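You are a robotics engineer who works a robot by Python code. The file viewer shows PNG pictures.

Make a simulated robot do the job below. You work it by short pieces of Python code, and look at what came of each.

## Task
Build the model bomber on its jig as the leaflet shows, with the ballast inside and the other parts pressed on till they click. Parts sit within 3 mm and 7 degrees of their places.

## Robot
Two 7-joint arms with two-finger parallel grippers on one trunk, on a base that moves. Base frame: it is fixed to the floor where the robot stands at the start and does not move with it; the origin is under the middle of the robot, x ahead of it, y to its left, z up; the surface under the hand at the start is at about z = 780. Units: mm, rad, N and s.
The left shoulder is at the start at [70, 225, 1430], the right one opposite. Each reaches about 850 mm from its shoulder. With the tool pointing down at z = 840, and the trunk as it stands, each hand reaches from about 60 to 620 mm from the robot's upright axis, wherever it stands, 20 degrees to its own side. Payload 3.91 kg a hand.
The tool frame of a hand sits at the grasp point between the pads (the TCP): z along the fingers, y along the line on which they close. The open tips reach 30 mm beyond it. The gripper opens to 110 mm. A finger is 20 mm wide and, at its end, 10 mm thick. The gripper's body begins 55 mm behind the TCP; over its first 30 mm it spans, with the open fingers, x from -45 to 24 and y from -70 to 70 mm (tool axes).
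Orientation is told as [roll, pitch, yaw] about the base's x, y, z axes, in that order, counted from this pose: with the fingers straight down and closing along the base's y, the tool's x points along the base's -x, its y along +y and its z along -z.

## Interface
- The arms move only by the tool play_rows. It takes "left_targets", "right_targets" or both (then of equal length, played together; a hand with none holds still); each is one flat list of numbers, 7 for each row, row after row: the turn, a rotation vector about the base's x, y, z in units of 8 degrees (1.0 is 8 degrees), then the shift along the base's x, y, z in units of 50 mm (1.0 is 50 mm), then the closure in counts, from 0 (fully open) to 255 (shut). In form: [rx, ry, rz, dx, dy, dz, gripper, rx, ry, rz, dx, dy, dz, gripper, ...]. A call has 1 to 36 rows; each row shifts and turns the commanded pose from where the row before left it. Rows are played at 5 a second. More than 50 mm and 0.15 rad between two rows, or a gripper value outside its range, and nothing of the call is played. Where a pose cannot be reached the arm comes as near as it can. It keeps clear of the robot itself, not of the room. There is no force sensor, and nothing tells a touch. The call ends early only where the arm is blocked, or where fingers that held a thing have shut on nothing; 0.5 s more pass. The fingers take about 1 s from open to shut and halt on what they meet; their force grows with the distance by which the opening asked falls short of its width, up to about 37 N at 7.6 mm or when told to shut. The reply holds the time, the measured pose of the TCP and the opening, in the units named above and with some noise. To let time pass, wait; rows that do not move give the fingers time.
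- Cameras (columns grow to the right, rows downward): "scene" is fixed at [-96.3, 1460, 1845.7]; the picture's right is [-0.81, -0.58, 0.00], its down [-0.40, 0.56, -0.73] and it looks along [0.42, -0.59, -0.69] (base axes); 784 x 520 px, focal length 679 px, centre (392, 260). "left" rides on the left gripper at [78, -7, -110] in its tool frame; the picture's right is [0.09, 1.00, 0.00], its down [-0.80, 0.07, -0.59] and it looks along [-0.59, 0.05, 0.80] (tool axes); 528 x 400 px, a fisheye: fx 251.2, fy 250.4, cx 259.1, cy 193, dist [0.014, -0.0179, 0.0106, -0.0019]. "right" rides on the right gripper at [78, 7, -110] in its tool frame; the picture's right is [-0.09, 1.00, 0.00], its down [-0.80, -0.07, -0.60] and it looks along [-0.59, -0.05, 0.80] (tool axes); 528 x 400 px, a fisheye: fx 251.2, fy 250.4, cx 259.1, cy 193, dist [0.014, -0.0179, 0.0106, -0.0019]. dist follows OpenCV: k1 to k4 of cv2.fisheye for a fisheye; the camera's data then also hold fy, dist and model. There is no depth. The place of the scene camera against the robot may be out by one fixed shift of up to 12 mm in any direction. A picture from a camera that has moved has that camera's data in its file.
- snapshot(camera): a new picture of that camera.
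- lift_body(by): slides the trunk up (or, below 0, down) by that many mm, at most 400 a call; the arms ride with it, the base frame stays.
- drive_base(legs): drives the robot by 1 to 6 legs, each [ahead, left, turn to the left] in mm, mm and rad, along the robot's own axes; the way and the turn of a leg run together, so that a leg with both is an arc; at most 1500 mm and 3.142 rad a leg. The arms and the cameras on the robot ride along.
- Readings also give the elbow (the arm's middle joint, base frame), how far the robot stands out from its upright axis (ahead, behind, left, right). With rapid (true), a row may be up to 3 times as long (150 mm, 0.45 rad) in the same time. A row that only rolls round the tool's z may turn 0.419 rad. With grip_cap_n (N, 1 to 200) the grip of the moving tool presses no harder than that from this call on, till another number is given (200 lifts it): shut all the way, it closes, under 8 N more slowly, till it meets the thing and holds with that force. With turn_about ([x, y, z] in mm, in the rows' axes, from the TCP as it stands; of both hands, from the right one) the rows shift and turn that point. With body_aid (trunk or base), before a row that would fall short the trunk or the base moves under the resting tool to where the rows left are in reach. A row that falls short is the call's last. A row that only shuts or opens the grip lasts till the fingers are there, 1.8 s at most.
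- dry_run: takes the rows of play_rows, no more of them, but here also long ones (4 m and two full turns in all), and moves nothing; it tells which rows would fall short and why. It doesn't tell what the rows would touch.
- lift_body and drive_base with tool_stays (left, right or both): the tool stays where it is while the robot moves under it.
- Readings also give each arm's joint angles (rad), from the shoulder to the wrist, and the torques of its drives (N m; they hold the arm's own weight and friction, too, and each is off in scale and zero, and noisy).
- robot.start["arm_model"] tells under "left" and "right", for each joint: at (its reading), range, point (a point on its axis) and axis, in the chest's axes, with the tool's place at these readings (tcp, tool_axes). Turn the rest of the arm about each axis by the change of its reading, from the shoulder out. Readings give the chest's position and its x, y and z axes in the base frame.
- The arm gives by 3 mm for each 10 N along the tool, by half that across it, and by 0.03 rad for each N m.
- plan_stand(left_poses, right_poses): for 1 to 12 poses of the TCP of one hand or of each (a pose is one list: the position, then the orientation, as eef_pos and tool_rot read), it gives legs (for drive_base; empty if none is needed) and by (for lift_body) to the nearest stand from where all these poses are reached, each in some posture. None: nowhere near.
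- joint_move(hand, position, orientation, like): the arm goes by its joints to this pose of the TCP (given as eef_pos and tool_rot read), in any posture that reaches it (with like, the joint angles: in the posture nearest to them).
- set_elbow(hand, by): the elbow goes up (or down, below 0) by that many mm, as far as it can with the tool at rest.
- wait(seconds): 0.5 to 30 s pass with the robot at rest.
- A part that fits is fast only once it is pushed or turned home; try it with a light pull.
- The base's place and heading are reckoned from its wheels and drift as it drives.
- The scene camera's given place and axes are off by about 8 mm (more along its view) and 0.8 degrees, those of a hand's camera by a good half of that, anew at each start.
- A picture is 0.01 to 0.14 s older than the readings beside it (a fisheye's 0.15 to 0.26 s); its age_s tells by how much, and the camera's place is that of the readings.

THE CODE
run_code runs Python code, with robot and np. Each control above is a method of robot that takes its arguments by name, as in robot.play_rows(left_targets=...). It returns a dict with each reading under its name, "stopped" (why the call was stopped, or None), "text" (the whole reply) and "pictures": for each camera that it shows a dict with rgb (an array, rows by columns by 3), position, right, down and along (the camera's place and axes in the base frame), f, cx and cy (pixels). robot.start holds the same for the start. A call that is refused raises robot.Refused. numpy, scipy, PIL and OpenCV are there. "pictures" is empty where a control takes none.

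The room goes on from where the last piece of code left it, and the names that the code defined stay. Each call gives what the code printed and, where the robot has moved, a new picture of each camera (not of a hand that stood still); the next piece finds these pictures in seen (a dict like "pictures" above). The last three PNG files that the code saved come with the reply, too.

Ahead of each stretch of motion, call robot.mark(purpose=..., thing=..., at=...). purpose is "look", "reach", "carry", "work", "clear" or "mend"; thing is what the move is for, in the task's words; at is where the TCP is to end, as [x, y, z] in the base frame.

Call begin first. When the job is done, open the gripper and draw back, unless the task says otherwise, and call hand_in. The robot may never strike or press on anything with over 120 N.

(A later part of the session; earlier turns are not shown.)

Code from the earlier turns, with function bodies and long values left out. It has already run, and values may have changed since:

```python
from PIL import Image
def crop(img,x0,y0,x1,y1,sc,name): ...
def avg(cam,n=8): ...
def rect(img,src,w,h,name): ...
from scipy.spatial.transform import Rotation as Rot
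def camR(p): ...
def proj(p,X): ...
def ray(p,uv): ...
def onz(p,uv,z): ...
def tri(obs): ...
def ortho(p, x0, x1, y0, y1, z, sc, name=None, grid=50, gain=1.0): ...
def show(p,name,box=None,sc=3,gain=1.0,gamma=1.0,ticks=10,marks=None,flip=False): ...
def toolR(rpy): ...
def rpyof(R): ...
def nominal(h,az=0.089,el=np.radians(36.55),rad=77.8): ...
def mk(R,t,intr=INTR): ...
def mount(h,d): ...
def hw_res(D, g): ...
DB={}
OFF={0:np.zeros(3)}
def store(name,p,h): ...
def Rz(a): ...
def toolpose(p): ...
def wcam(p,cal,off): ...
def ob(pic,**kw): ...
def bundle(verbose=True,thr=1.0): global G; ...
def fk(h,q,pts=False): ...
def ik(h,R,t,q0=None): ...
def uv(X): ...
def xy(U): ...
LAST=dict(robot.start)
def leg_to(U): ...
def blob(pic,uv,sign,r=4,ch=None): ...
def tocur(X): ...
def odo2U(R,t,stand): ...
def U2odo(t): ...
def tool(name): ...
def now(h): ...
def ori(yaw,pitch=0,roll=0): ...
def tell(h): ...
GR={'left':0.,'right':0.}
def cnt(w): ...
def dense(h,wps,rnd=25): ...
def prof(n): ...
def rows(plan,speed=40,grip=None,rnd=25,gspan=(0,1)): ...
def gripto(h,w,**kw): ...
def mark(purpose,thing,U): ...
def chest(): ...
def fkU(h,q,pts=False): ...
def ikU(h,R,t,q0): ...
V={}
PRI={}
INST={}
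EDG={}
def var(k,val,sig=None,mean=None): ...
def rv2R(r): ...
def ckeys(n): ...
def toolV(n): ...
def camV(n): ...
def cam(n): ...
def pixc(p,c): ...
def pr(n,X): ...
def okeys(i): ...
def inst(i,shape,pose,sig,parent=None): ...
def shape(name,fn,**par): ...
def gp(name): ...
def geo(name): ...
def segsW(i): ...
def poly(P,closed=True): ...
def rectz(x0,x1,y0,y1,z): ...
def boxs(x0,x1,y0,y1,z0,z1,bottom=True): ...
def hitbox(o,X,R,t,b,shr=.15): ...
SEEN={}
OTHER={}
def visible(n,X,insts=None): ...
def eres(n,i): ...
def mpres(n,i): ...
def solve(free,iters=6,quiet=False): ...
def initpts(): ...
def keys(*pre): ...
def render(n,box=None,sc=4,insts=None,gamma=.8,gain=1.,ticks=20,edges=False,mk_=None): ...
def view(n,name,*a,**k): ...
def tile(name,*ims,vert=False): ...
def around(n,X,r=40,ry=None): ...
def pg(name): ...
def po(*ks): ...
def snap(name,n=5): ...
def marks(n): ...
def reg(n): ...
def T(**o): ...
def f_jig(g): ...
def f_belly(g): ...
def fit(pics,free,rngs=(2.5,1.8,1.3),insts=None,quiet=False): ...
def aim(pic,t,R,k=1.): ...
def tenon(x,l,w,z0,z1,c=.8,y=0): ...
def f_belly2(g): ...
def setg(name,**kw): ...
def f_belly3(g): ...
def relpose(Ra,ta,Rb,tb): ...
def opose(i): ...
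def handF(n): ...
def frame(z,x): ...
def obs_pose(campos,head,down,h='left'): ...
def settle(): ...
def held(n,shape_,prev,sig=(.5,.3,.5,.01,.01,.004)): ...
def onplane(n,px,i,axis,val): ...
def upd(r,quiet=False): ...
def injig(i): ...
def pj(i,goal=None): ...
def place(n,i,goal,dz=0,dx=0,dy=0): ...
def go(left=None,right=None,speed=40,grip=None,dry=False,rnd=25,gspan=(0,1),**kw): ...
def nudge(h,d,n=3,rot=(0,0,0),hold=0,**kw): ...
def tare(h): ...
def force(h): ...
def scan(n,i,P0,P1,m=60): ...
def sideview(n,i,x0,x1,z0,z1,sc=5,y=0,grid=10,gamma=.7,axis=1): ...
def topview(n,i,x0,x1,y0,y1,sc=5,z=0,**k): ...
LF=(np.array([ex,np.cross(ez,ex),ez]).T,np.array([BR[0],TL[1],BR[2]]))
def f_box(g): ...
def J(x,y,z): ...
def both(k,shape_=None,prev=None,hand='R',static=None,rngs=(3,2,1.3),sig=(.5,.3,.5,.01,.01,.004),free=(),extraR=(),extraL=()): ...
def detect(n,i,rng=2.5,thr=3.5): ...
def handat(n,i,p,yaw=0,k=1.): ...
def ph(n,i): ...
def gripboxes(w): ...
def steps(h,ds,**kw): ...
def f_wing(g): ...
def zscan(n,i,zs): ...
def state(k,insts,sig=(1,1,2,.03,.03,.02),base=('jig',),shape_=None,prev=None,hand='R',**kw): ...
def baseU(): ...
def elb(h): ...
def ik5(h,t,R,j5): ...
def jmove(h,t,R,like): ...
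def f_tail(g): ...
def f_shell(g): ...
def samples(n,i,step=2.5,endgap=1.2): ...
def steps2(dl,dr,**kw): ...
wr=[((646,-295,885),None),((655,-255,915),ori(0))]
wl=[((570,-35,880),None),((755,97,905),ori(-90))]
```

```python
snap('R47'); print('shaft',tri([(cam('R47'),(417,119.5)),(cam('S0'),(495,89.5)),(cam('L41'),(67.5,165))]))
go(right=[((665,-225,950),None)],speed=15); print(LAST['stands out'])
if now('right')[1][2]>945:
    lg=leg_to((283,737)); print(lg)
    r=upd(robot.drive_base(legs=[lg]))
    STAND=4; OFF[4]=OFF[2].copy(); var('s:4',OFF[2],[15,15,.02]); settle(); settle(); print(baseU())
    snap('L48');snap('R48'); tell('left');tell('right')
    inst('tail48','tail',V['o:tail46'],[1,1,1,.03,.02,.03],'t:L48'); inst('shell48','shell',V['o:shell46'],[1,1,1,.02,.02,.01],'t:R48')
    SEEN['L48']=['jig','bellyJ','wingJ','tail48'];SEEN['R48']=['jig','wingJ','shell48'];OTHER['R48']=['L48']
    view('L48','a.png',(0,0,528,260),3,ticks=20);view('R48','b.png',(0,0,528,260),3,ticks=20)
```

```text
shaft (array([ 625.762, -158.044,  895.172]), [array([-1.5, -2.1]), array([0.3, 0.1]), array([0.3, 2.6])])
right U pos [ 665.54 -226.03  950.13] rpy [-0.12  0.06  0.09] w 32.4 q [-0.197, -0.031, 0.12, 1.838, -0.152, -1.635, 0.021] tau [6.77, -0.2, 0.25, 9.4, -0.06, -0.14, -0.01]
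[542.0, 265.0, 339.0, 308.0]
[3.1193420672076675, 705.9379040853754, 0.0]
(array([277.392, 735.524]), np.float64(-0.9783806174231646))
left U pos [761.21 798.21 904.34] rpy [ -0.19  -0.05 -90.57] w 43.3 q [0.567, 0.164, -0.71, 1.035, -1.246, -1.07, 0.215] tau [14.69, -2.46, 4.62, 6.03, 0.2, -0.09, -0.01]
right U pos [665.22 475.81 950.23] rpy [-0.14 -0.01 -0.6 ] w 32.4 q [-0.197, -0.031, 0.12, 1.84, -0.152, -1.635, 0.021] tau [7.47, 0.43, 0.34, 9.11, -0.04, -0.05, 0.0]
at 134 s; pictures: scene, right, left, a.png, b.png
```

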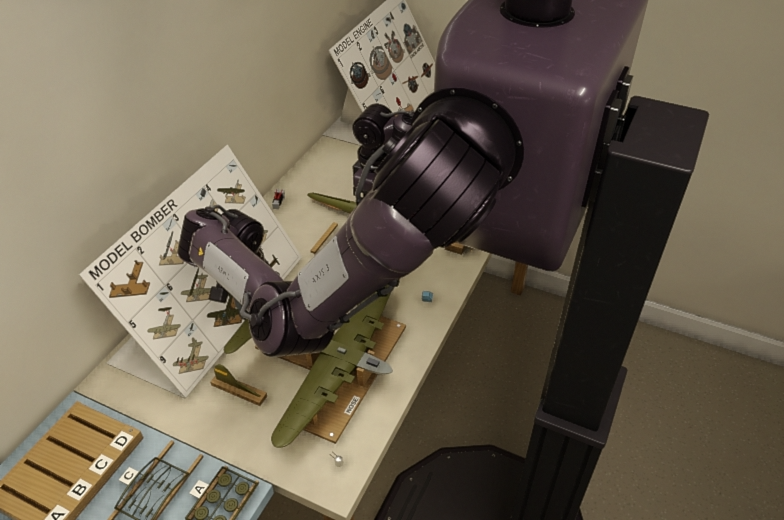

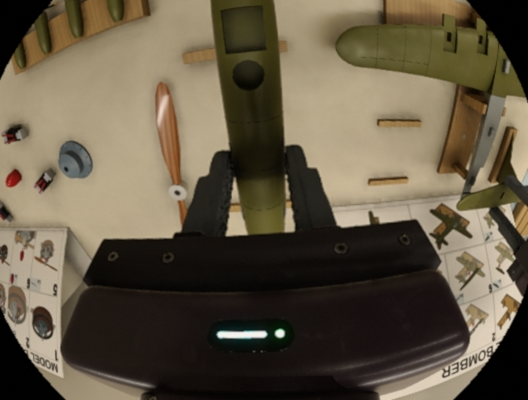

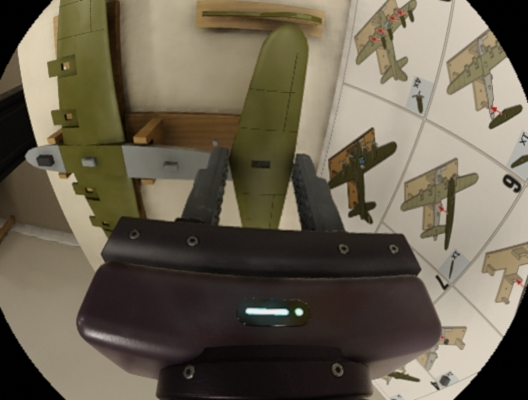

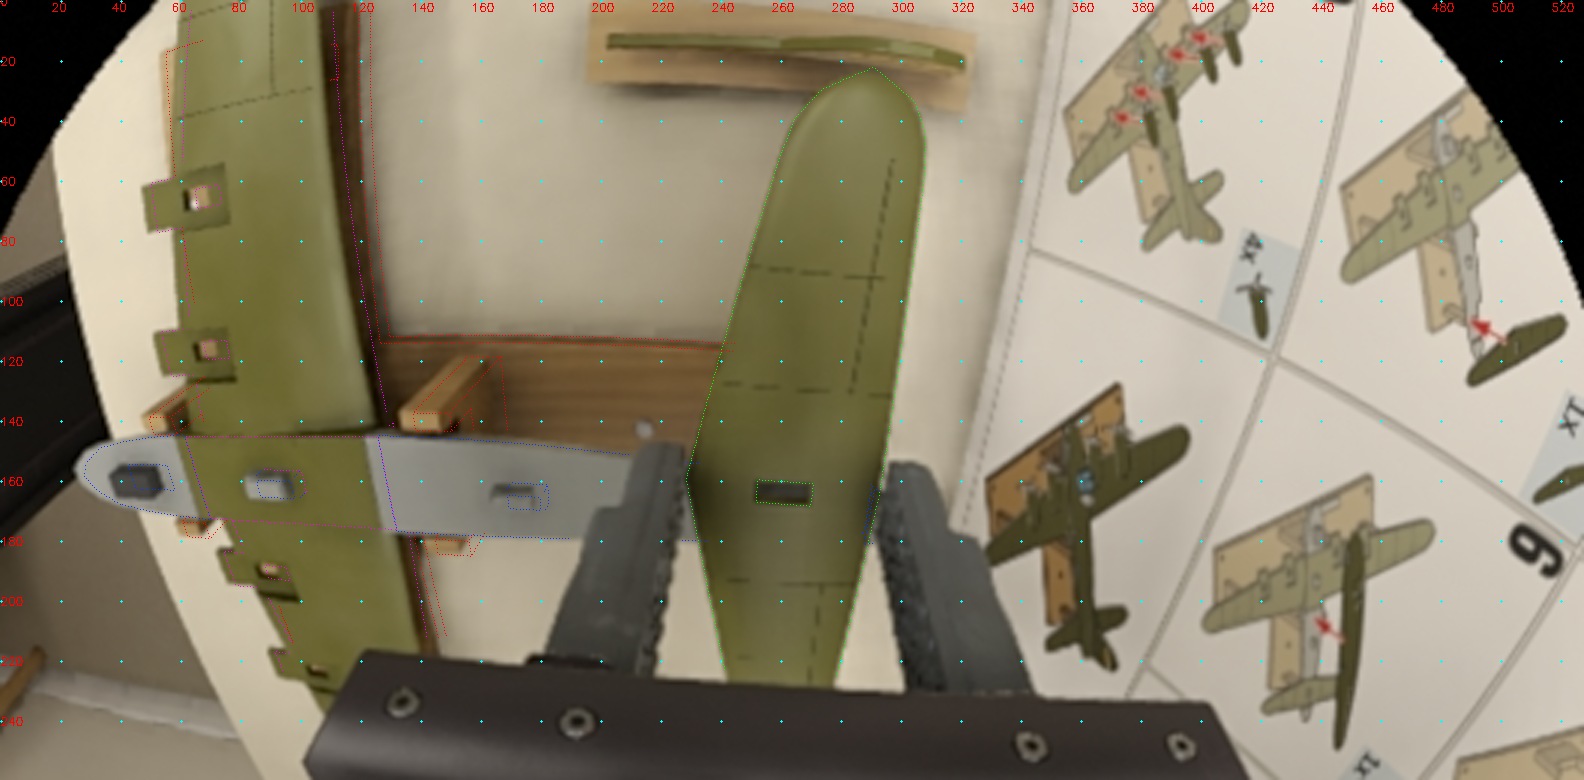

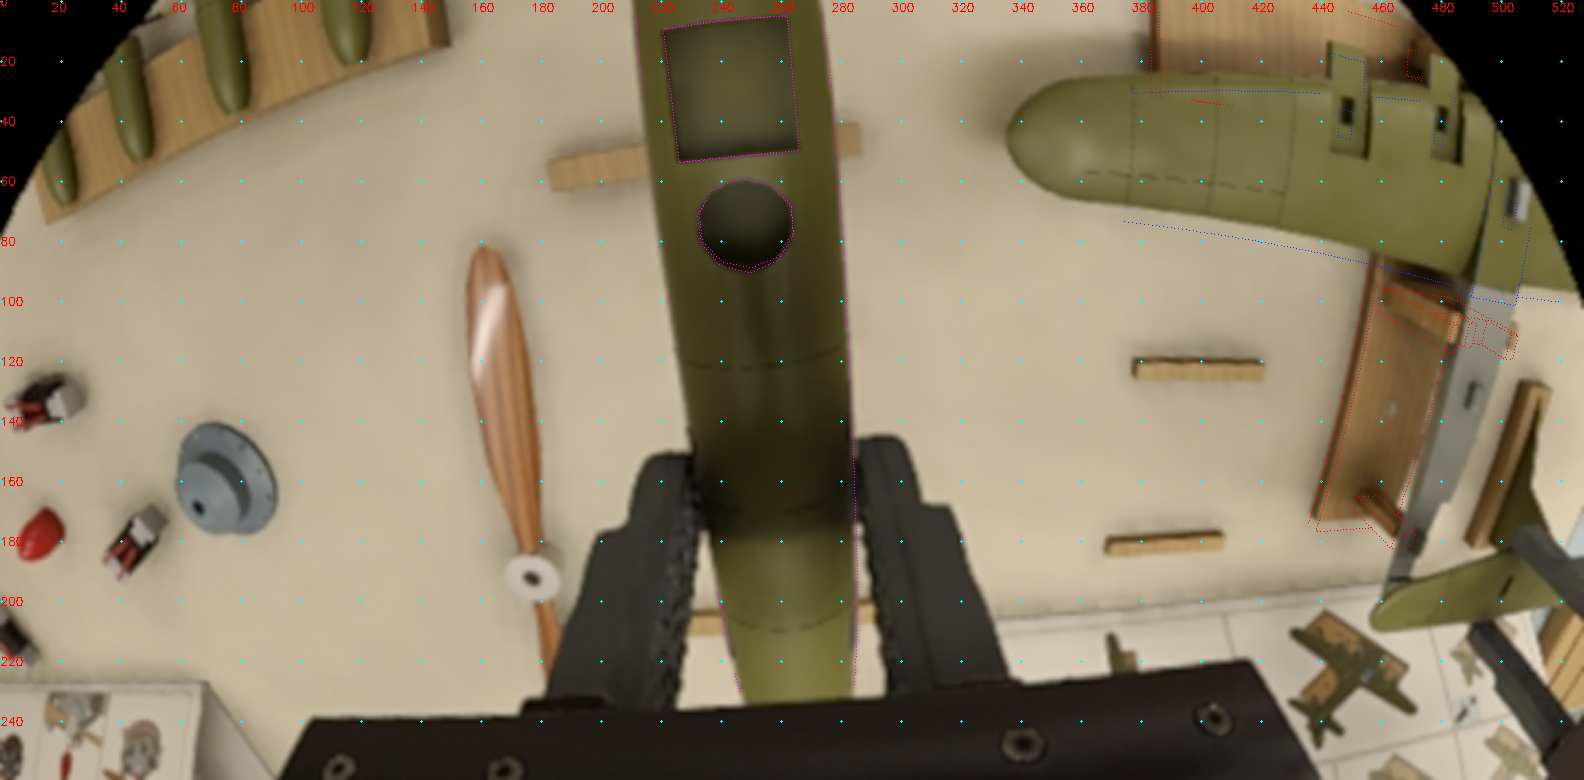

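```python
ob('R48',cone=blob('R48',(65.8,168.7),-1,5),hub=blob('R48',(177,192.5),-1,6),js3=(463.2,136.3)); ob('L48',js3=(214.3,142.7))
solve(['s:4','c:L48','c:R48'],5)
fit(['L48','R48'],['s:4','c:L48','c:R48','o:tail48','o:shell48'],(3,2,1.3)); po('c:L48','c:R48','o:tail48','o:shell48'); print(V['s:4'],baseU())
PARTS={'wing':[-40.05,0,-.3,0,0,0]}; MLAST='bellyJ'
def model(k,sig=(.6,.6,1,.006,.008,.02)):
    global MLAST
    m='M%d'%k; inst(m,'belly',[-19.1,0,47.3,0,0,0],sig,'jig'); V['o:'+m]=V['o:'+MLAST].copy(); o=[m]
    for p,v in PARTS.items(): nm='%sM%d'%(p,k); inst(nm,p.split('_')[0],v,[.5,.5,1.5,.03,.03,.03],m); o.append(nm)
    MLAST=m; return o
for n in ('L48','R48'):
    for i in ('bellyJ','wingJ'): EDG.pop((n,i),None)
ms=model(48); SEEN['L48']=['jig']+ms+['tail48'];SEEN['R48']=['jig']+ms+['shell48','tail48']
fit(['L48','R48'],['s:4','c:L48','c:R48','o:tail48','o:M48'],(2,1.3)); pj('M48'); pj('tail48'); po('o:tail48')
Image.fromarray(sideview('L48',LF,100,330,5,170,6,grid=1000,gamma=.9)).save('a.png')
view('L48','b.png',(0,0,340,245),4,ticks=0)
```

```text
cost 1 / 23
cost 356 / 1112
c:L48 [ 0.2  -0.56 -1.15 -0.23 -0.03  0.06] sd [1.14 1.08 0.28 0.07 0.07 0.15]
c:R48 [-0.15  0.57  0.12 -0.06 -0.55 -0.  ] sd [1.14 1.08 0.23 0.05 0.08 0.15]
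o:tail48 [  0.13  -0.08 -32.01   0.74   0.16  90.05] sd [0.09 0.04 0.18 0.35 0.77 0.06]
o:shell48 [  0.55  -0.1  -31.09   0.13  -0.08  -0.06] sd [0.06 0.04 0.28 0.21 0.22 0.04]
[ 1.82  -9.697  0.002] (array([281.467, 734.774]), np.float64(-0.7701133279690591))
cost 348 / 1206
M48 in jig [-19.04   0.16  47.74] deg [ 0.07  0.11 -0.27]
tail48 in jig [104.34  29.51  84.31] deg [ 0.53 -0.42 -0.08]
o:tail48 [  0.22  -0.11 -32.2    0.85  -0.63  90.03] sd [0.09 0.04 0.16 0.23 0.46 0.05]
at 134 s; pictures: a.png, b.png
```

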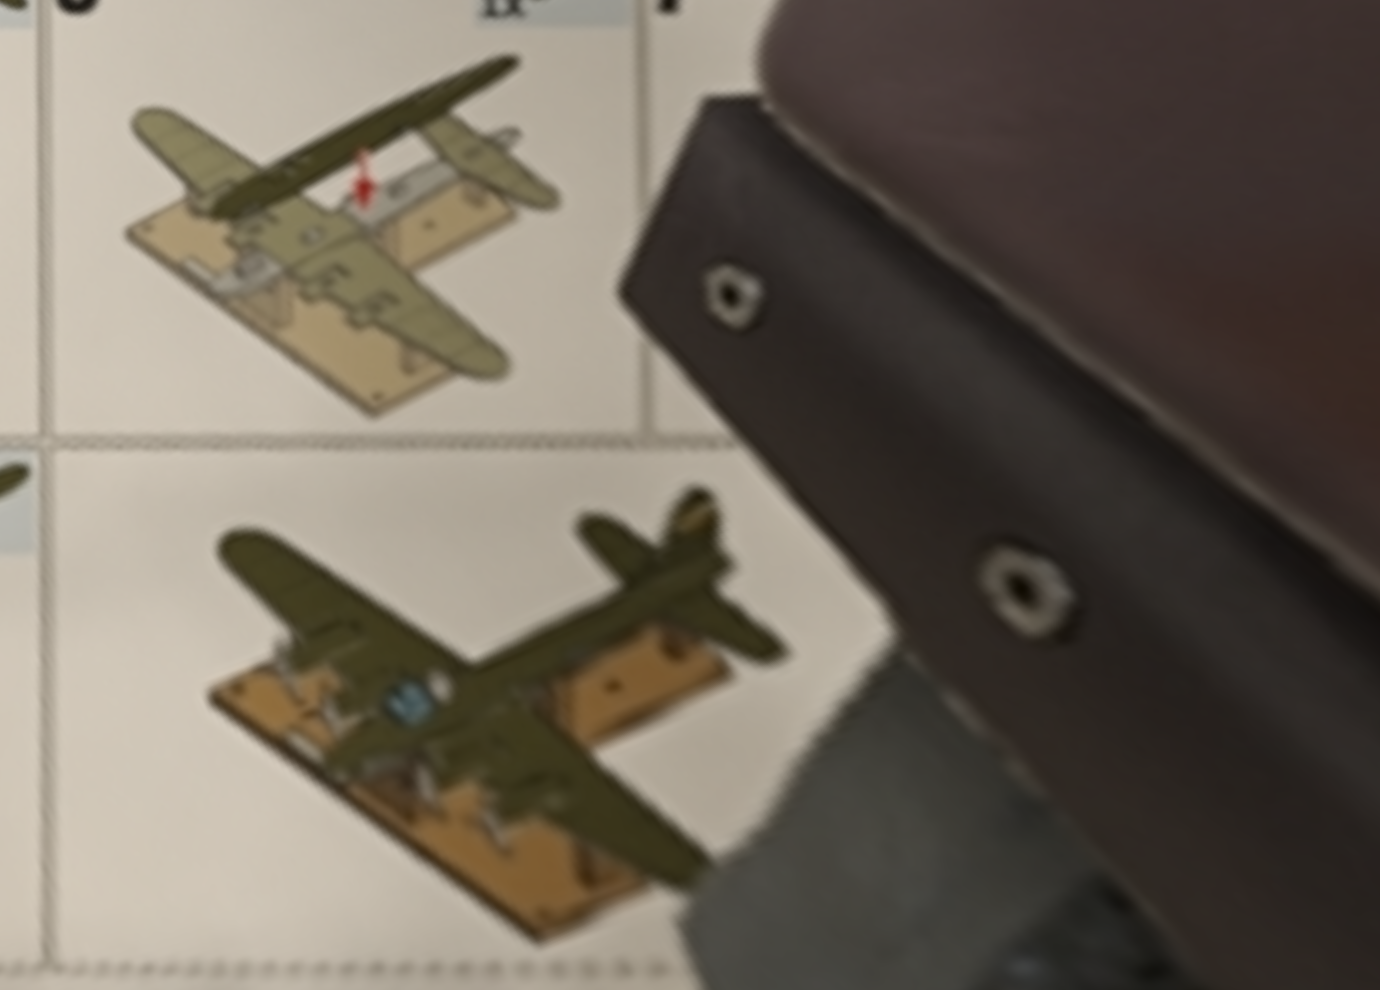

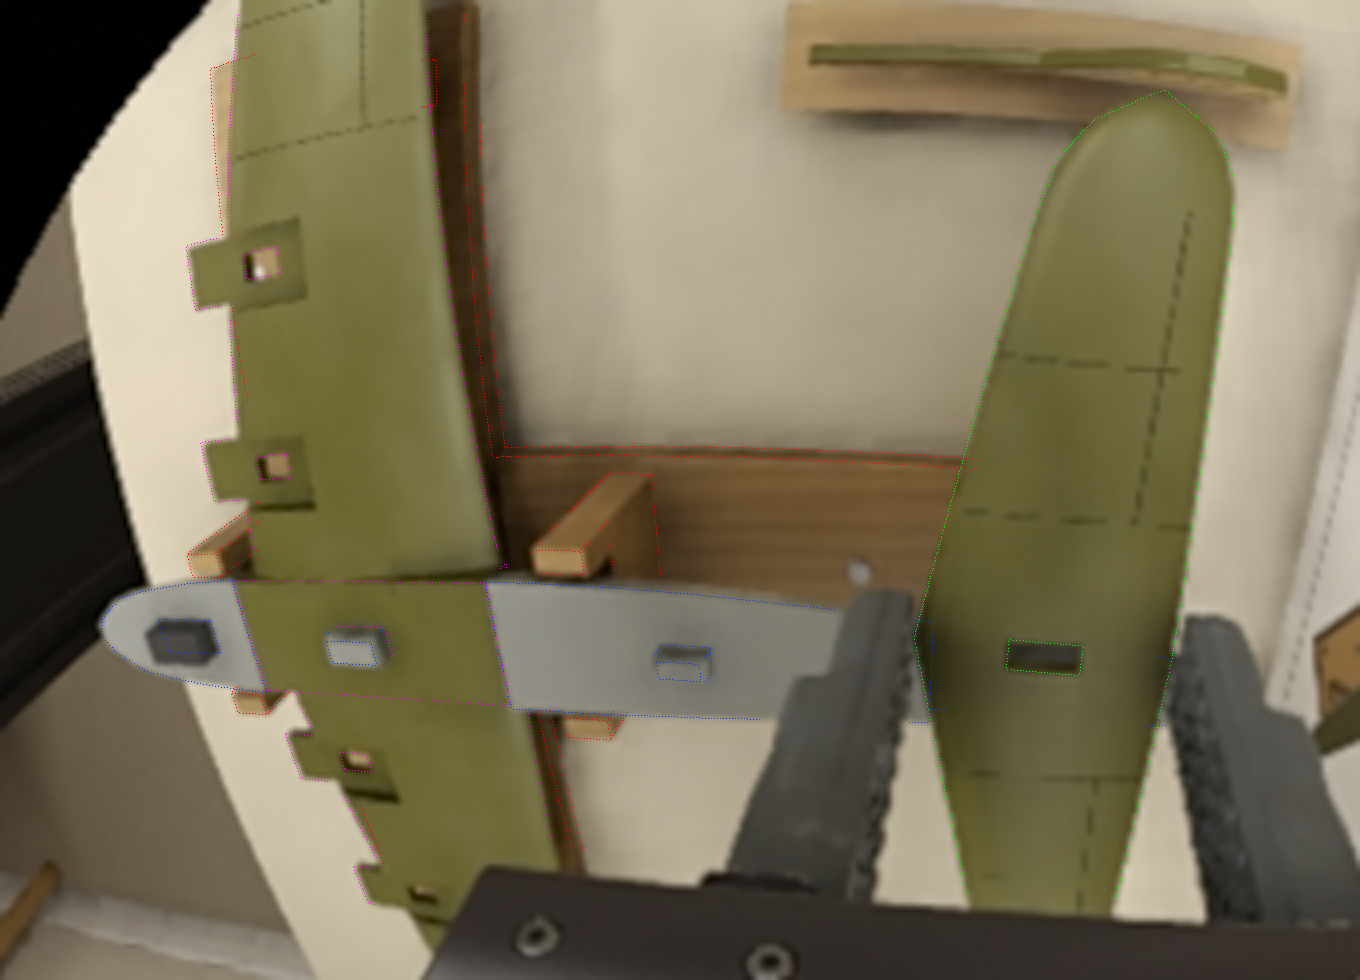

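```python
def placeM(n,i,goal,dz=0,dx=0,dy=0,par=None,tilt=1.):
    Rj,tj=opose(par or MLAST); g=np.array(goal,float); Rg=Rj@Rz(g[5])@rv2R([g[3],g[4],0]); tg=Rj@(g[:3]+[dx,dy,dz])+tj
    Ro,to=opose(i); Rt,tt=toolV(n); D=rv2R(Rot.from_matrix(Rg@Ro.T).as_rotvec()*[tilt,tilt,1])
    return aim(n,tg+D@(tt-to),D@Rt)
def pm(i,goal,par=None):
    v=relpose(*opose(par or MLAST),*opose(i))-np.array(goal,float); print(i,'minus goal',np.round(v[:3],2),'deg',np.round(np.degrees(v[3:]),2)); return v
HELD={}
def look(k,free=(),rngs=(3,2,1.3),sig=(.7,.7,.7,.02,.02,.02),extra={},msig=(.6,.6,1,.006,.008,.02),only=None):
    L,R='L%d'%k,'R%d'%k; snap(L);snap(R); fr=['c:'+L,'c:'+R]; ms=model(k,msig); OTHER[L]=[R];OTHER[R]=[L]
    for n in (L,R):
        pv=[m for m in DB if m[0]==n[0] and m!=n and m in SEEN][-1]
        if np.linalg.norm(DB[pv]['position']-DB[n]['position'])<60 and DB[pv]['stand']==DB[n]['stand']: V['c:'+n]=V['c:'+pv].copy(); PRI['c:'+n]=(V['c:'+pv].copy(),np.array([1.2,1.2,1,.0025,.0025,.0025]))
    hs=[]
    for h,prev in list(HELD.items()):
        i=held(h+str(k),INST[prev][0],prev,sig); HELD[h]=i; hs.append(i)
    for n in (L,R): SEEN[n]=['jig']+ms+[i for i in hs if not(INST[i][0]=='shell' and INST[i][1]!='t:'+n)]+list(extra.get(n[0],[]))
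    fit([L,R],fr,(5,3),insts=['jig']+ms,quiet=True)
    fit([L,R],fr+['o:'+ms[0]]+['o:'+i for i in hs]+['o:%sM%d'%(p,k) for p in free],rngs); po(*fr,*['o:'+i for i in hs]); pj(ms[0])
    for p in free: po('o:%sM%d'%(p,k))
HELD={'L':'tail48','R':'shell48'}
GT=[124.5,0,-4.1,0,0,0]
w=[placeM('L48','tail48',GT,20,tilt=.6),placeM('L48','tail48',GT,10.5,tilt=.6)]
mark('carry','tailplane onto the belly',w[-1][0]-[0,0,7])
go(left=w,speed=10,rnd=6); settle(); look(49); pm('tail49',GT)
view('L49','b.png',(60,0,400,245),4,ticks=0)
```

```text
left U pos [765.99 767.93 873.57] rpy [ -0.59  -0.17 -90.41] w 43.3 q [0.604, 0.086, -0.799, 0.874, -1.063, -1.012, 0.099] tau [14.79, -3.62, 4.27, 6.06, 0.15, -0.19, 0.08]
cost 378 / 1223
c:L49 [ 1.04  1.14  0.25 -0.28 -0.    0.14] sd [0.14 0.15 0.2  0.08 0.07 0.04]
c:R49 [-0.52  0.35 -0.29  0.06 -0.56 -0.08] sd [0.37 0.28 0.53 0.09 0.08 0.05]
o:tail49 [  0.23  -0.04 -31.9    0.88  -0.04  90.1 ] sd [0.07 0.04 0.15 0.22 0.49 0.05]
o:shell49 [  0.55  -0.11 -31.03   0.15  -0.13  -0.07] sd [0.06 0.04 0.28 0.21 0.22 0.04]
M49 in jig [-18.91   0.17  47.73] deg [ 0.2   0.07 -0.29]
tail49 minus goal [ 0.01 -0.22 11.47] deg [0.23 0.49 0.25]
at 137 s; pictures: scene, left, b.png
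```

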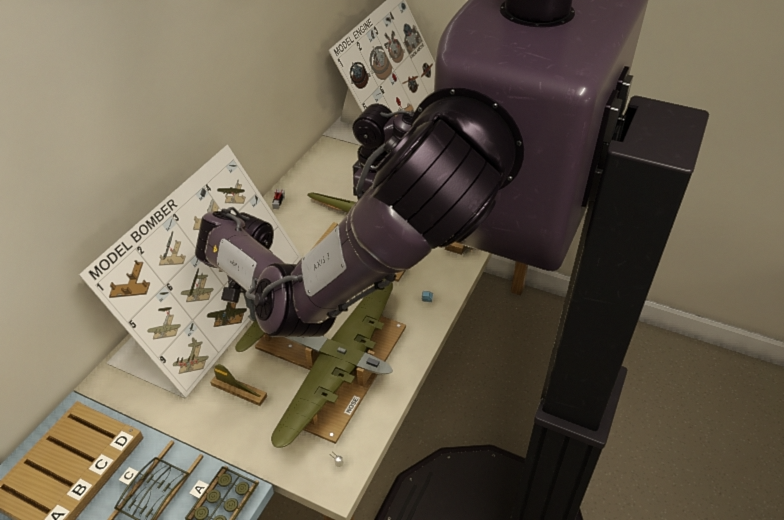

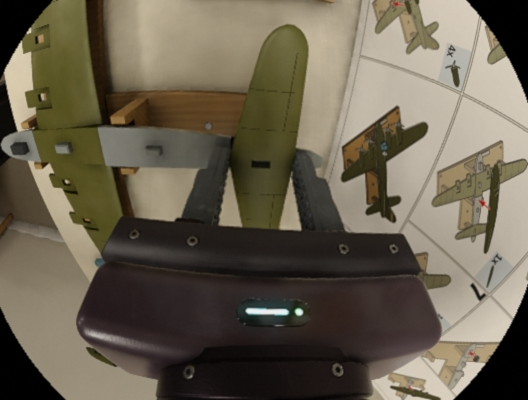

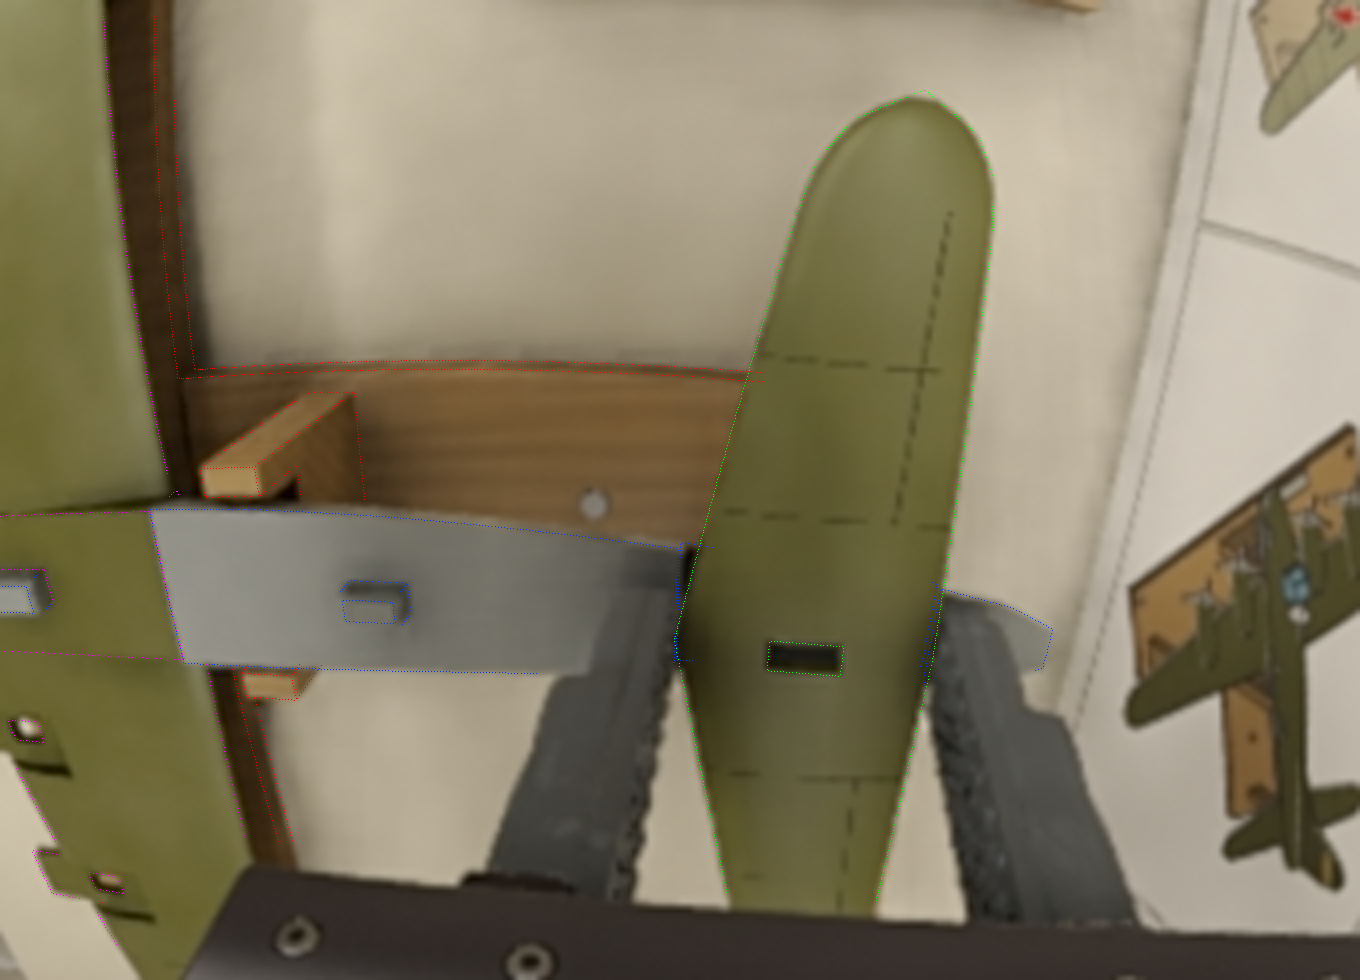

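```python
tare('left')
steps('left',[(0,.15,-1.5,0,0,-.15),(0,0,-2),(0,0,-2),(0,0,-1.3),(0,0,0)])
look(50); pm('tail50',GT)
view('L50','b.png',(160,80,360,230),6,ticks=0,gamma=.6)
```

```text
left U pos [765.29 769.59 865.53] rpy [ -0.58  -0.22 -90.43] w 43.3 q [0.609, 0.079, -0.815, 0.845, -1.03, -0.993, 0.075] tau [14.27, -2.83, 3.8, 6.18, 0.33, -0.04, -0.02]
force by hand [ 0.6 -0.3 -1.3]
cost 381 / 1211
c:L50 [ 1.91 -0.85  2.03 -0.23  0.07  0.16] sd [0.13 0.15 0.2  0.08 0.07 0.04]
c:R50 [-0.88  0.3  -0.58  0.12 -0.63 -0.08] sd [0.38 0.28 0.54 0.09 0.08 0.05]
o:tail50 [  0.37  -0.01 -31.74   0.92  -0.55  90.15] sd [0.08 0.04 0.16 0.23 0.54 0.05]
o:shell50 [  0.55  -0.11 -31.     0.13  -0.14  -0.07] sd [0.06 0.04 0.28 0.21 0.22 0.04]
M50 in jig [-19.08   0.19  47.58] deg [ 0.22 -0.02 -0.3 ]
tail50 minus goal [ 0.5  -0.54  4.85] deg [0.25 0.12 0.28]
at 138 s; pictures: scene, left, b.png
```

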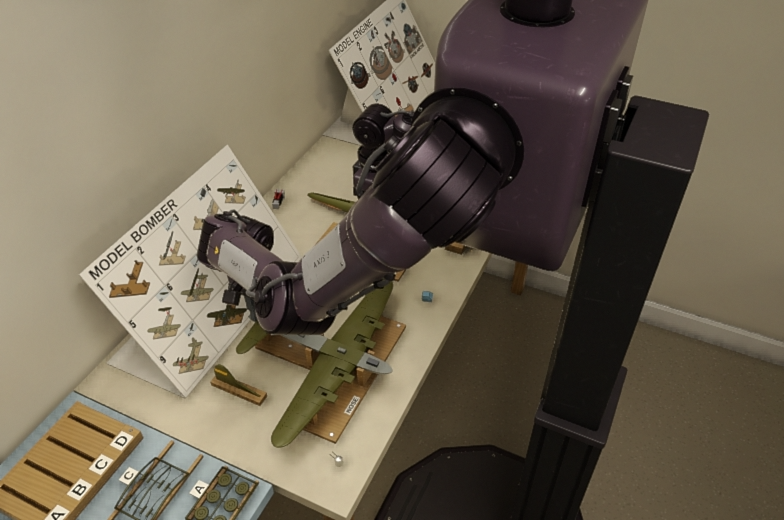

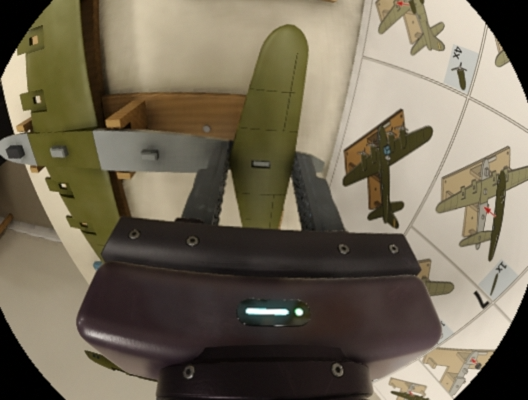

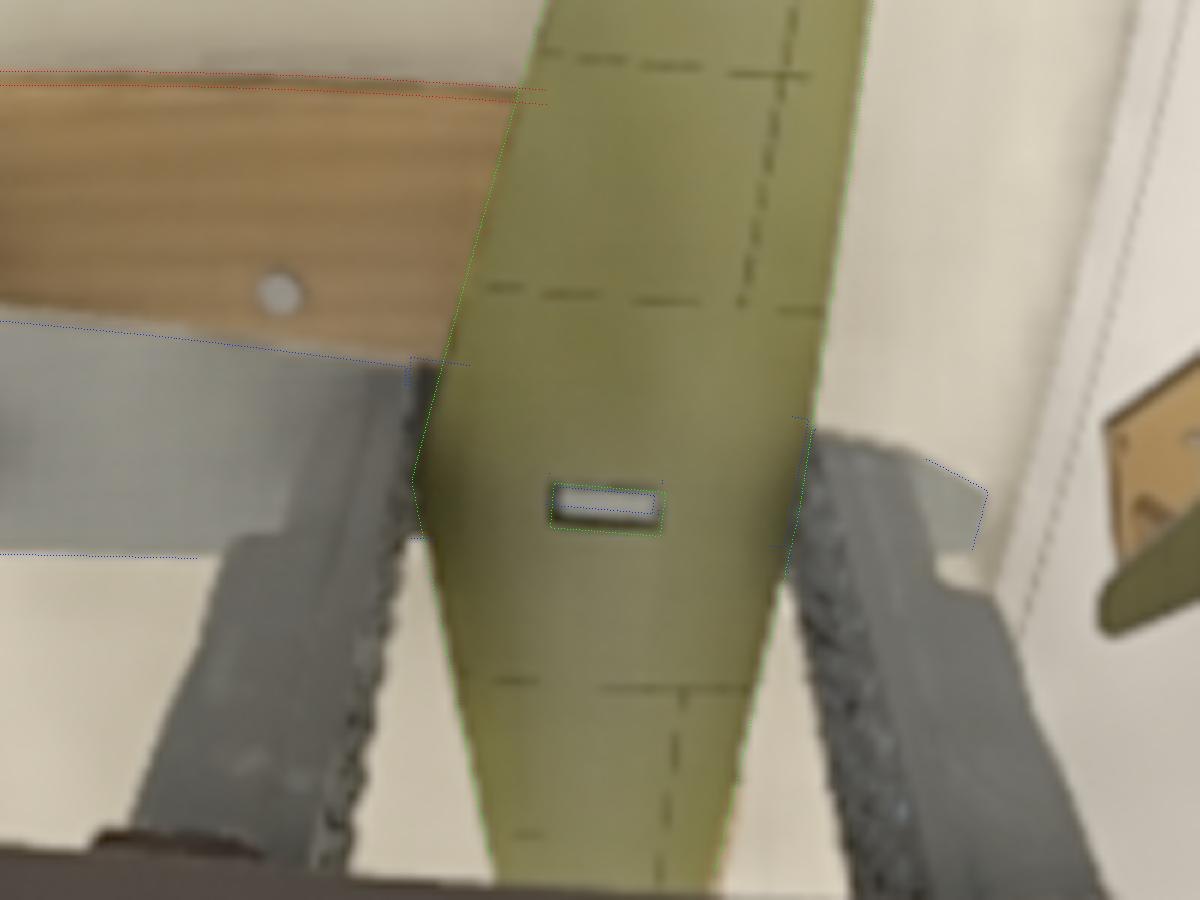

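```python
steps('left',[(-.3,.4,-.6),(0,0,0)])
gripto('left',49); del HELD['L']; PARTS['tail']=list(np.array(GT)+[0,0,1,0,0,0])
mark('work','press the tailplane till it clicks',now('left')[1])
steps('left',[(0,0,2.5),(0,0,3)]); 
gripto('left',17); settle()
look(51,free=['tail']); ph('L51',MLAST)
view('L51','b.png',(160,10,360,230),5,ticks=0,gamma=.6)
```

```text
left U pos [765.69 769.71 865.92] rpy [ -0.48  -0.2  -90.36] w 43.3 q [0.607, 0.082, -0.817, 0.848, -1.028, -0.991, 0.075] tau [13.89, -2.94, 4.14, 6.0, 0.17, -0.03, -0.02]
force by hand [-0.2 -0.2 -0.9]
left U pos [764.94 769.62 865.46] rpy [ -0.6   -0.09 -90.94] w 48.3 q [0.607, 0.082, -0.819, 0.848, -1.031, -0.991, 0.07] tau [15.32, -3.96, 4.44, 5.26, 0.27, -0.12, -0.02]
left U pos [764.91 769.28 872.9 ] rpy [ -0.62  -0.12 -90.89] w 48.4 q [0.606, 0.087, -0.806, 0.869, -1.058, -1.007, 0.089] tau [14.65, -3.43, 4.21, 6.0, 0.13, -0.18, 0.03]
force by hand [-0.4  0.3  0.7]
left U pos [764.12 769.33 872.54] rpy [ -0.46  -0.36 -90.56] w 18.5 q [0.6, 0.091, -0.805, 0.88, -1.056, -1.005, 0.096] tau [15.31, -3.65, 4.38, 5.47, 0.15, -0.19, 0.03]
cost 408 / 1197
c:L51 [ 2.25 -0.13  0.17 -0.16 -0.15  0.15] sd [0.14 0.16 0.22 0.08 0.07 0.04]
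c:R51 [-0.53  0.4  -1.16  0.16 -0.61 -0.05] sd [0.37 0.29 0.55 0.09 0.08 0.05]
o:shell51 [  0.56  -0.11 -31.     0.14  -0.14  -0.07] sd [0.06 0.04 0.28 0.21 0.22 0.04]
M51 in jig [-18.77   0.02  47.74] deg [ 0.25 -0.04 -0.25]
o:tailM51 [124.63  -0.21  -2.61   0.14  -3.39  -0.33] sd [0.11 0.12 0.21 0.27 0.7  0.09]
hand in M51 [124.32   0.66  37.5 ] [ -0.35  -0.76 -90.07]
at 143 s; pictures: scene, left, b.png
```

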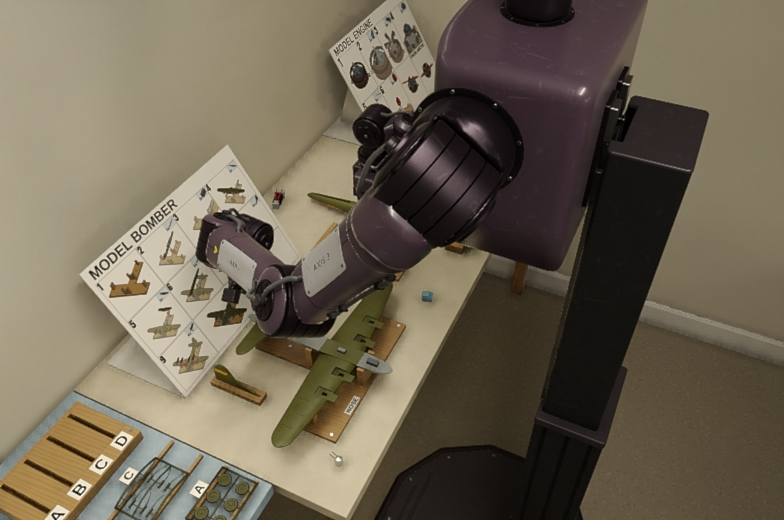

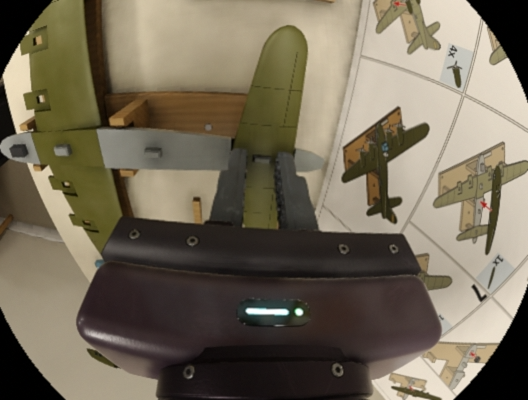

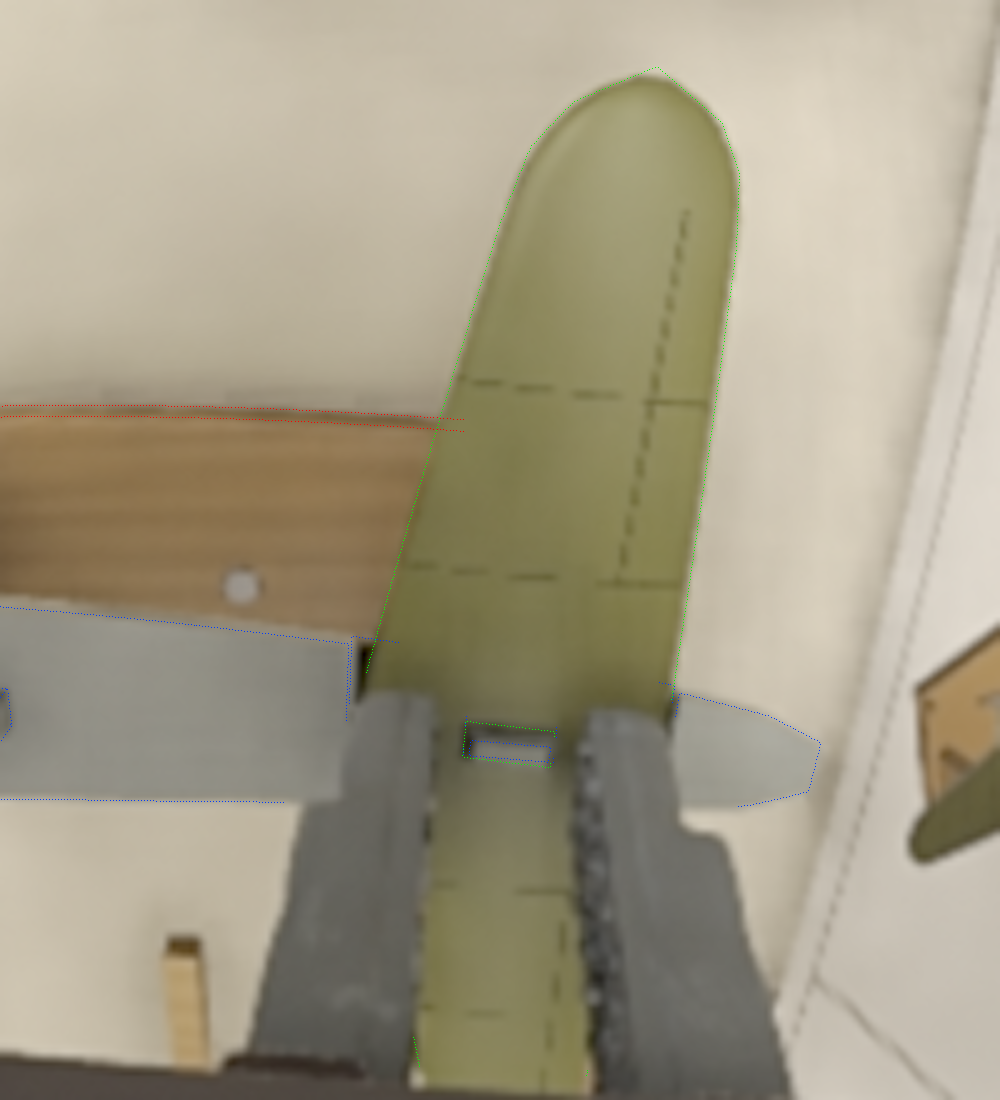

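```python
tare('left')
steps('left',[(0,-.5,-3),(0,0,-3),(0,0,-2.5),(0,0,-2),(0,0,-1.5),(0,0,0),(0,0,0)])
PARTS['tail']=list(GT)
look(52,free=['tail']); ph('L52',MLAST)
view('L52','b.png',(160,10,360,230),5,ticks=0,gamma=.6)
```

```text
left U pos [765.36 768.19 865.02] rpy [ -0.46  -0.35 -90.61] w 18.6 q [0.611, 0.077, -0.82, 0.834, -1.018, -0.983, 0.061] tau [11.06, -2.64, 2.98, 2.5, 0.68, 0.05, 0.0]
force by hand [  2.6  -1.4 -13.7]
cost 358 / 1174
c:L52 [ 1.27 -0.29  0.5  -0.17 -0.16  0.08] sd [0.13 0.15 0.22 0.08 0.07 0.04]
c:R52 [-0.6   0.42 -1.41  0.26 -0.65 -0.17] sd [0.39 0.29 0.55 0.09 0.08 0.06]
o:shell52 [  0.55  -0.1  -31.04   0.12  -0.12  -0.06] sd [0.06 0.04 0.28 0.21 0.22 0.04]
M52 in jig [-18.69   0.19  48.04] deg [ 0.3   0.61 -0.85]
o:tailM52 [124.92  -0.16  -4.11   0.2    0.36  -0.29] sd [0.12 0.12 0.23 0.3  0.6  0.12]
hand in M52 [124.09   0.58  31.35] [  0.31  -0.82 -89.58]
at 144 s; pictures: scene, left, b.png
```

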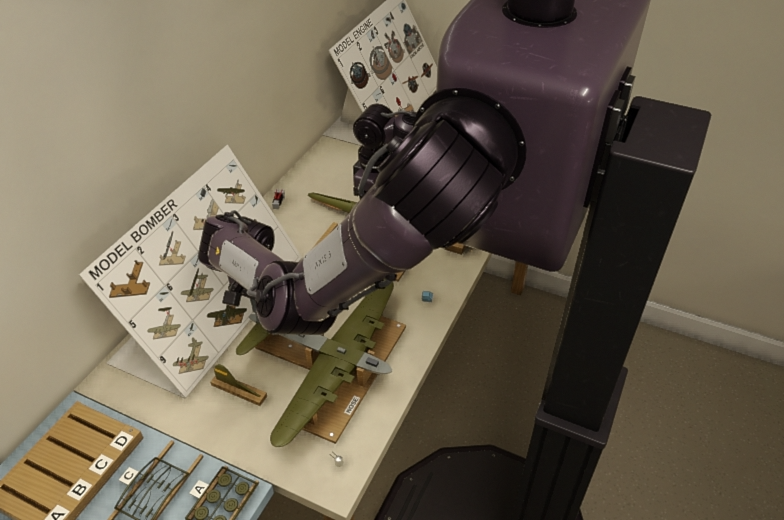

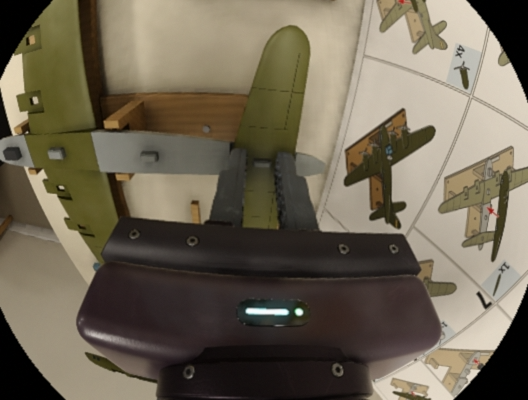

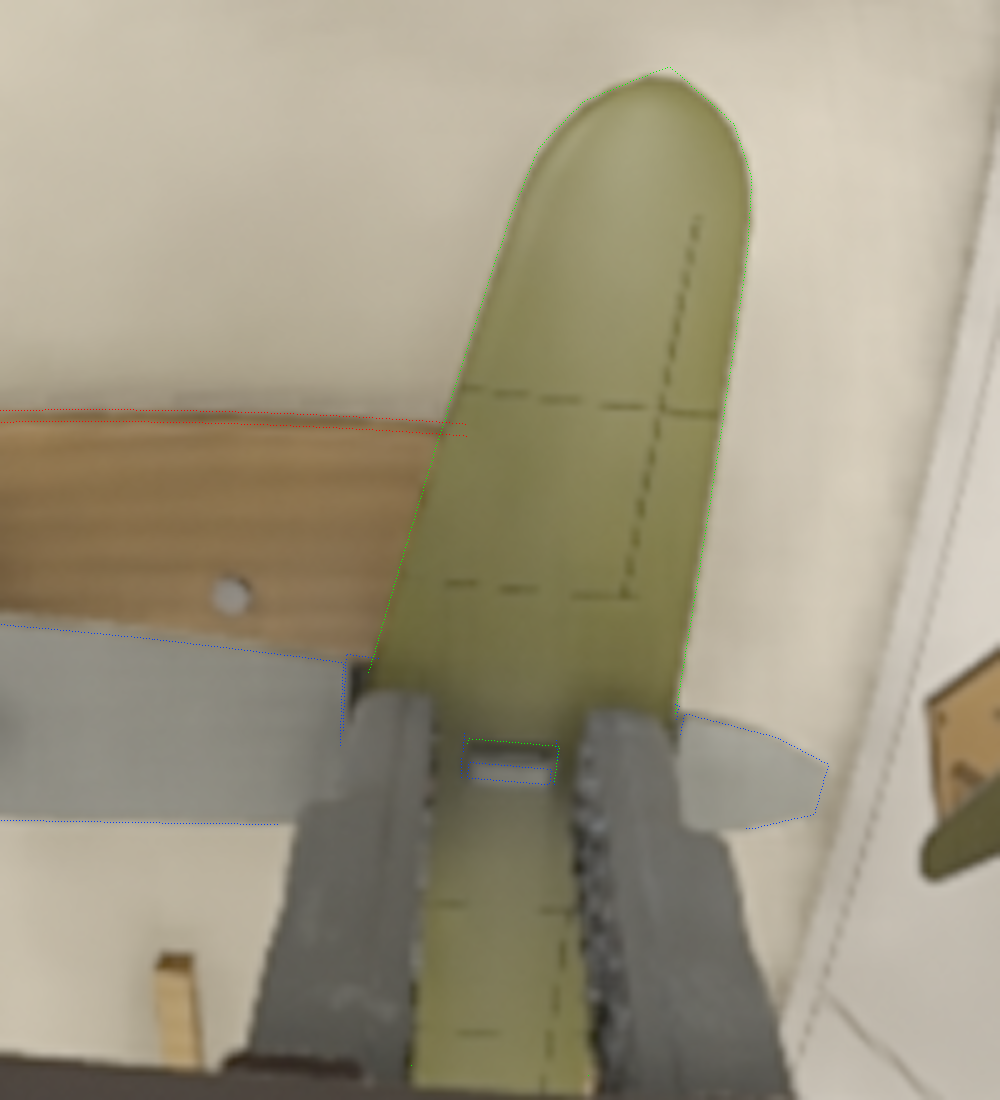

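```python
import inspect
tell('left'); tell('right')
print(PARTS, HELD, MLAST, GR)
```

```text
left U pos [765.36 768.19 865.02] rpy [ -0.46  -0.35 -90.61] w 18.6 q [0.611, 0.077, -0.82, 0.834, -1.018, -0.983, 0.061] tau [11.06, -2.64, 2.98, 2.5, 0.68, 0.05, 0.0]
right U pos [669.11 475.63 950.65] rpy [-0.1   0.04 -0.34] w 32.4 q [-0.194, -0.031, 0.12, 1.834, -0.152, -1.635, 0.021] tau [8.0, 0.64, 0.2, 8.9, -0.07, -0.11, 0.04]
{'wing': [-40.05, 0, -0.3, 0, 0, 0], 'tail': [124.5, 0, -4.1, 0, 0, 0]} {'R': 'shell52'} M52 {'left': 215.5909090909091, 'right': 255.0}
at 144 s; pictures: none, as the robot has not moved
```

```python
R,t=now('left')
mark('clear','tailplane',t+[0,0,14])
nudge('left',(0,0,14),n=3)
settle(); tell('left')
look(53,free=['tail'])
gp('tail'); 
print(pg('tail'))
view('L53','a.png',(130,100,400,330),3)
```

```text
left U pos [763.43 769.86 873.87] rpy [ -0.42  -0.31 -90.59] w 18.3 q [0.597, 0.093, -0.801, 0.888, -1.065, -1.012, 0.103] tau [14.83, -3.58, 4.35, 5.49, 0.26, -0.08, -0.08]
left U pos [764.73 770.16 873.77] rpy [ -0.39  -0.31 -90.54] w 18.3 q [0.599, 0.091, -0.801, 0.887, -1.063, -1.011, 0.103] tau [14.58, -3.4, 4.32, 6.02, 0.18, -0.13, -0.01]
cost 373 / 1181
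c:L53 [ 0.72 -1.81 -0.02 -0.17 -0.11  0.09] sd [0.14 0.16 0.22 0.08 0.07 0.04]
c:R53 [ 0.39  0.59 -0.99  0.34 -0.65 -0.2 ] sd [0.38 0.29 0.55 0.09 0.08 0.06]
o:shell53 [  0.55  -0.11 -31.05   0.15  -0.13  -0.07] sd [0.06 0.04 0.28 0.21 0.22 0.04]
M53 in jig [-18.95   0.12  47.6 ] deg [ 0.25 -0.1  -0.62]
o:tailM53 [124.9   -0.21  -4.02   0.4   -0.22  -0.43] sd [0.11 0.12 0.23 0.26 0.62 0.09]
tail {'ax': (-21.91, 0.22), 'lx': (-7.96, 0.22), 'l2': (-5.57, 0.3), 'l3': (-1.33, 0.46), 'mx': (7.55, 0.39), 'my': (90.55, 0.37), 't3': (15.72, 0.44), 't2': (18.68, 0.3), 'tx': (19.65, 0.22), 't0': (21.65, 0.23), 'ze': (0.74, 0.35), 'hl': (6.1, 0.19), 'hw': (2.86, 0.11), 'H': (3.86, 0.33)}
None
at 146 s; pictures: scene, left, a.png
```

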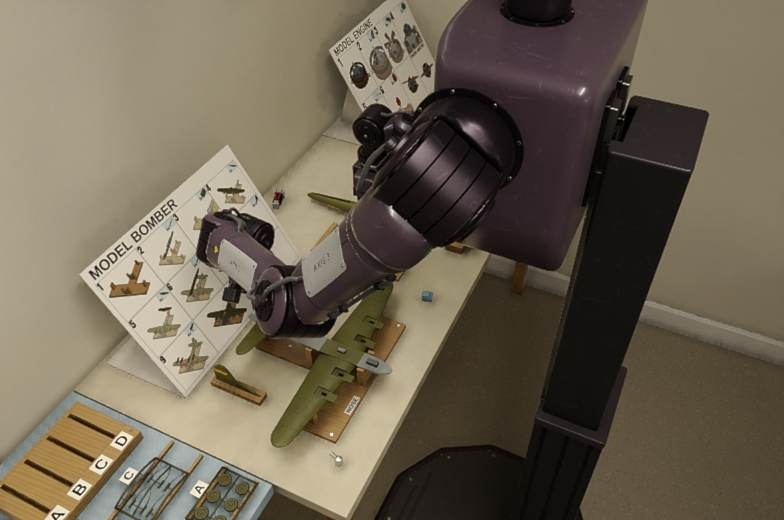

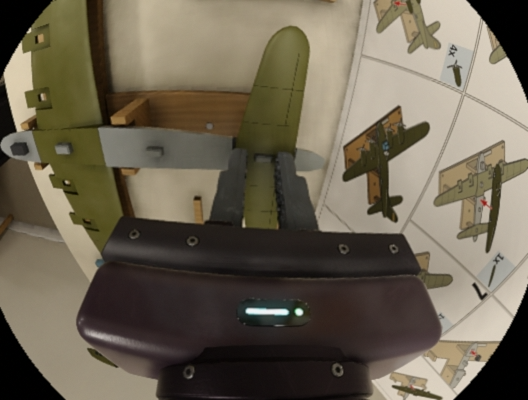

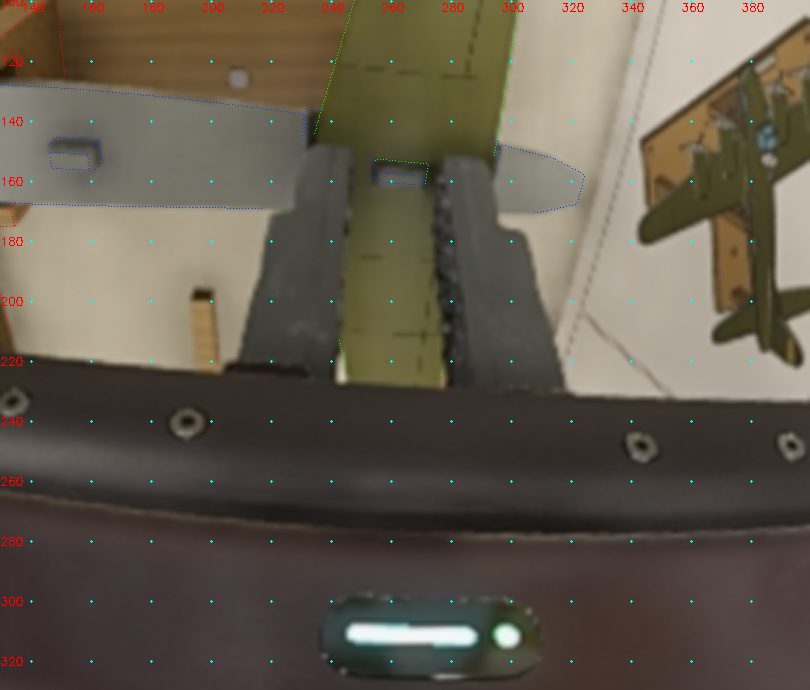

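```python
w1=handat('L53','M53',(126.0,26,41),yaw=-90); w2=handat('L53','M53',(126.0,26,25.5),yaw=-90)
print(w1[0],w2[0]); print(np.round(w1[1],3)); print(np.round(now('left')[0],3))
```

```text
[767.573 795.694 876.076] [767.573 795.694 860.576]
[[ 0.014  1.    -0.002]
 [ 1.    -0.014  0.003]
 [ 0.003 -0.002 -1.   ]]
[[ 0.009  1.    -0.007]
 [ 1.    -0.009 -0.005]
 [-0.005 -0.007 -1.   ]]
at 146 s; pictures: none, as the robot has not moved
```

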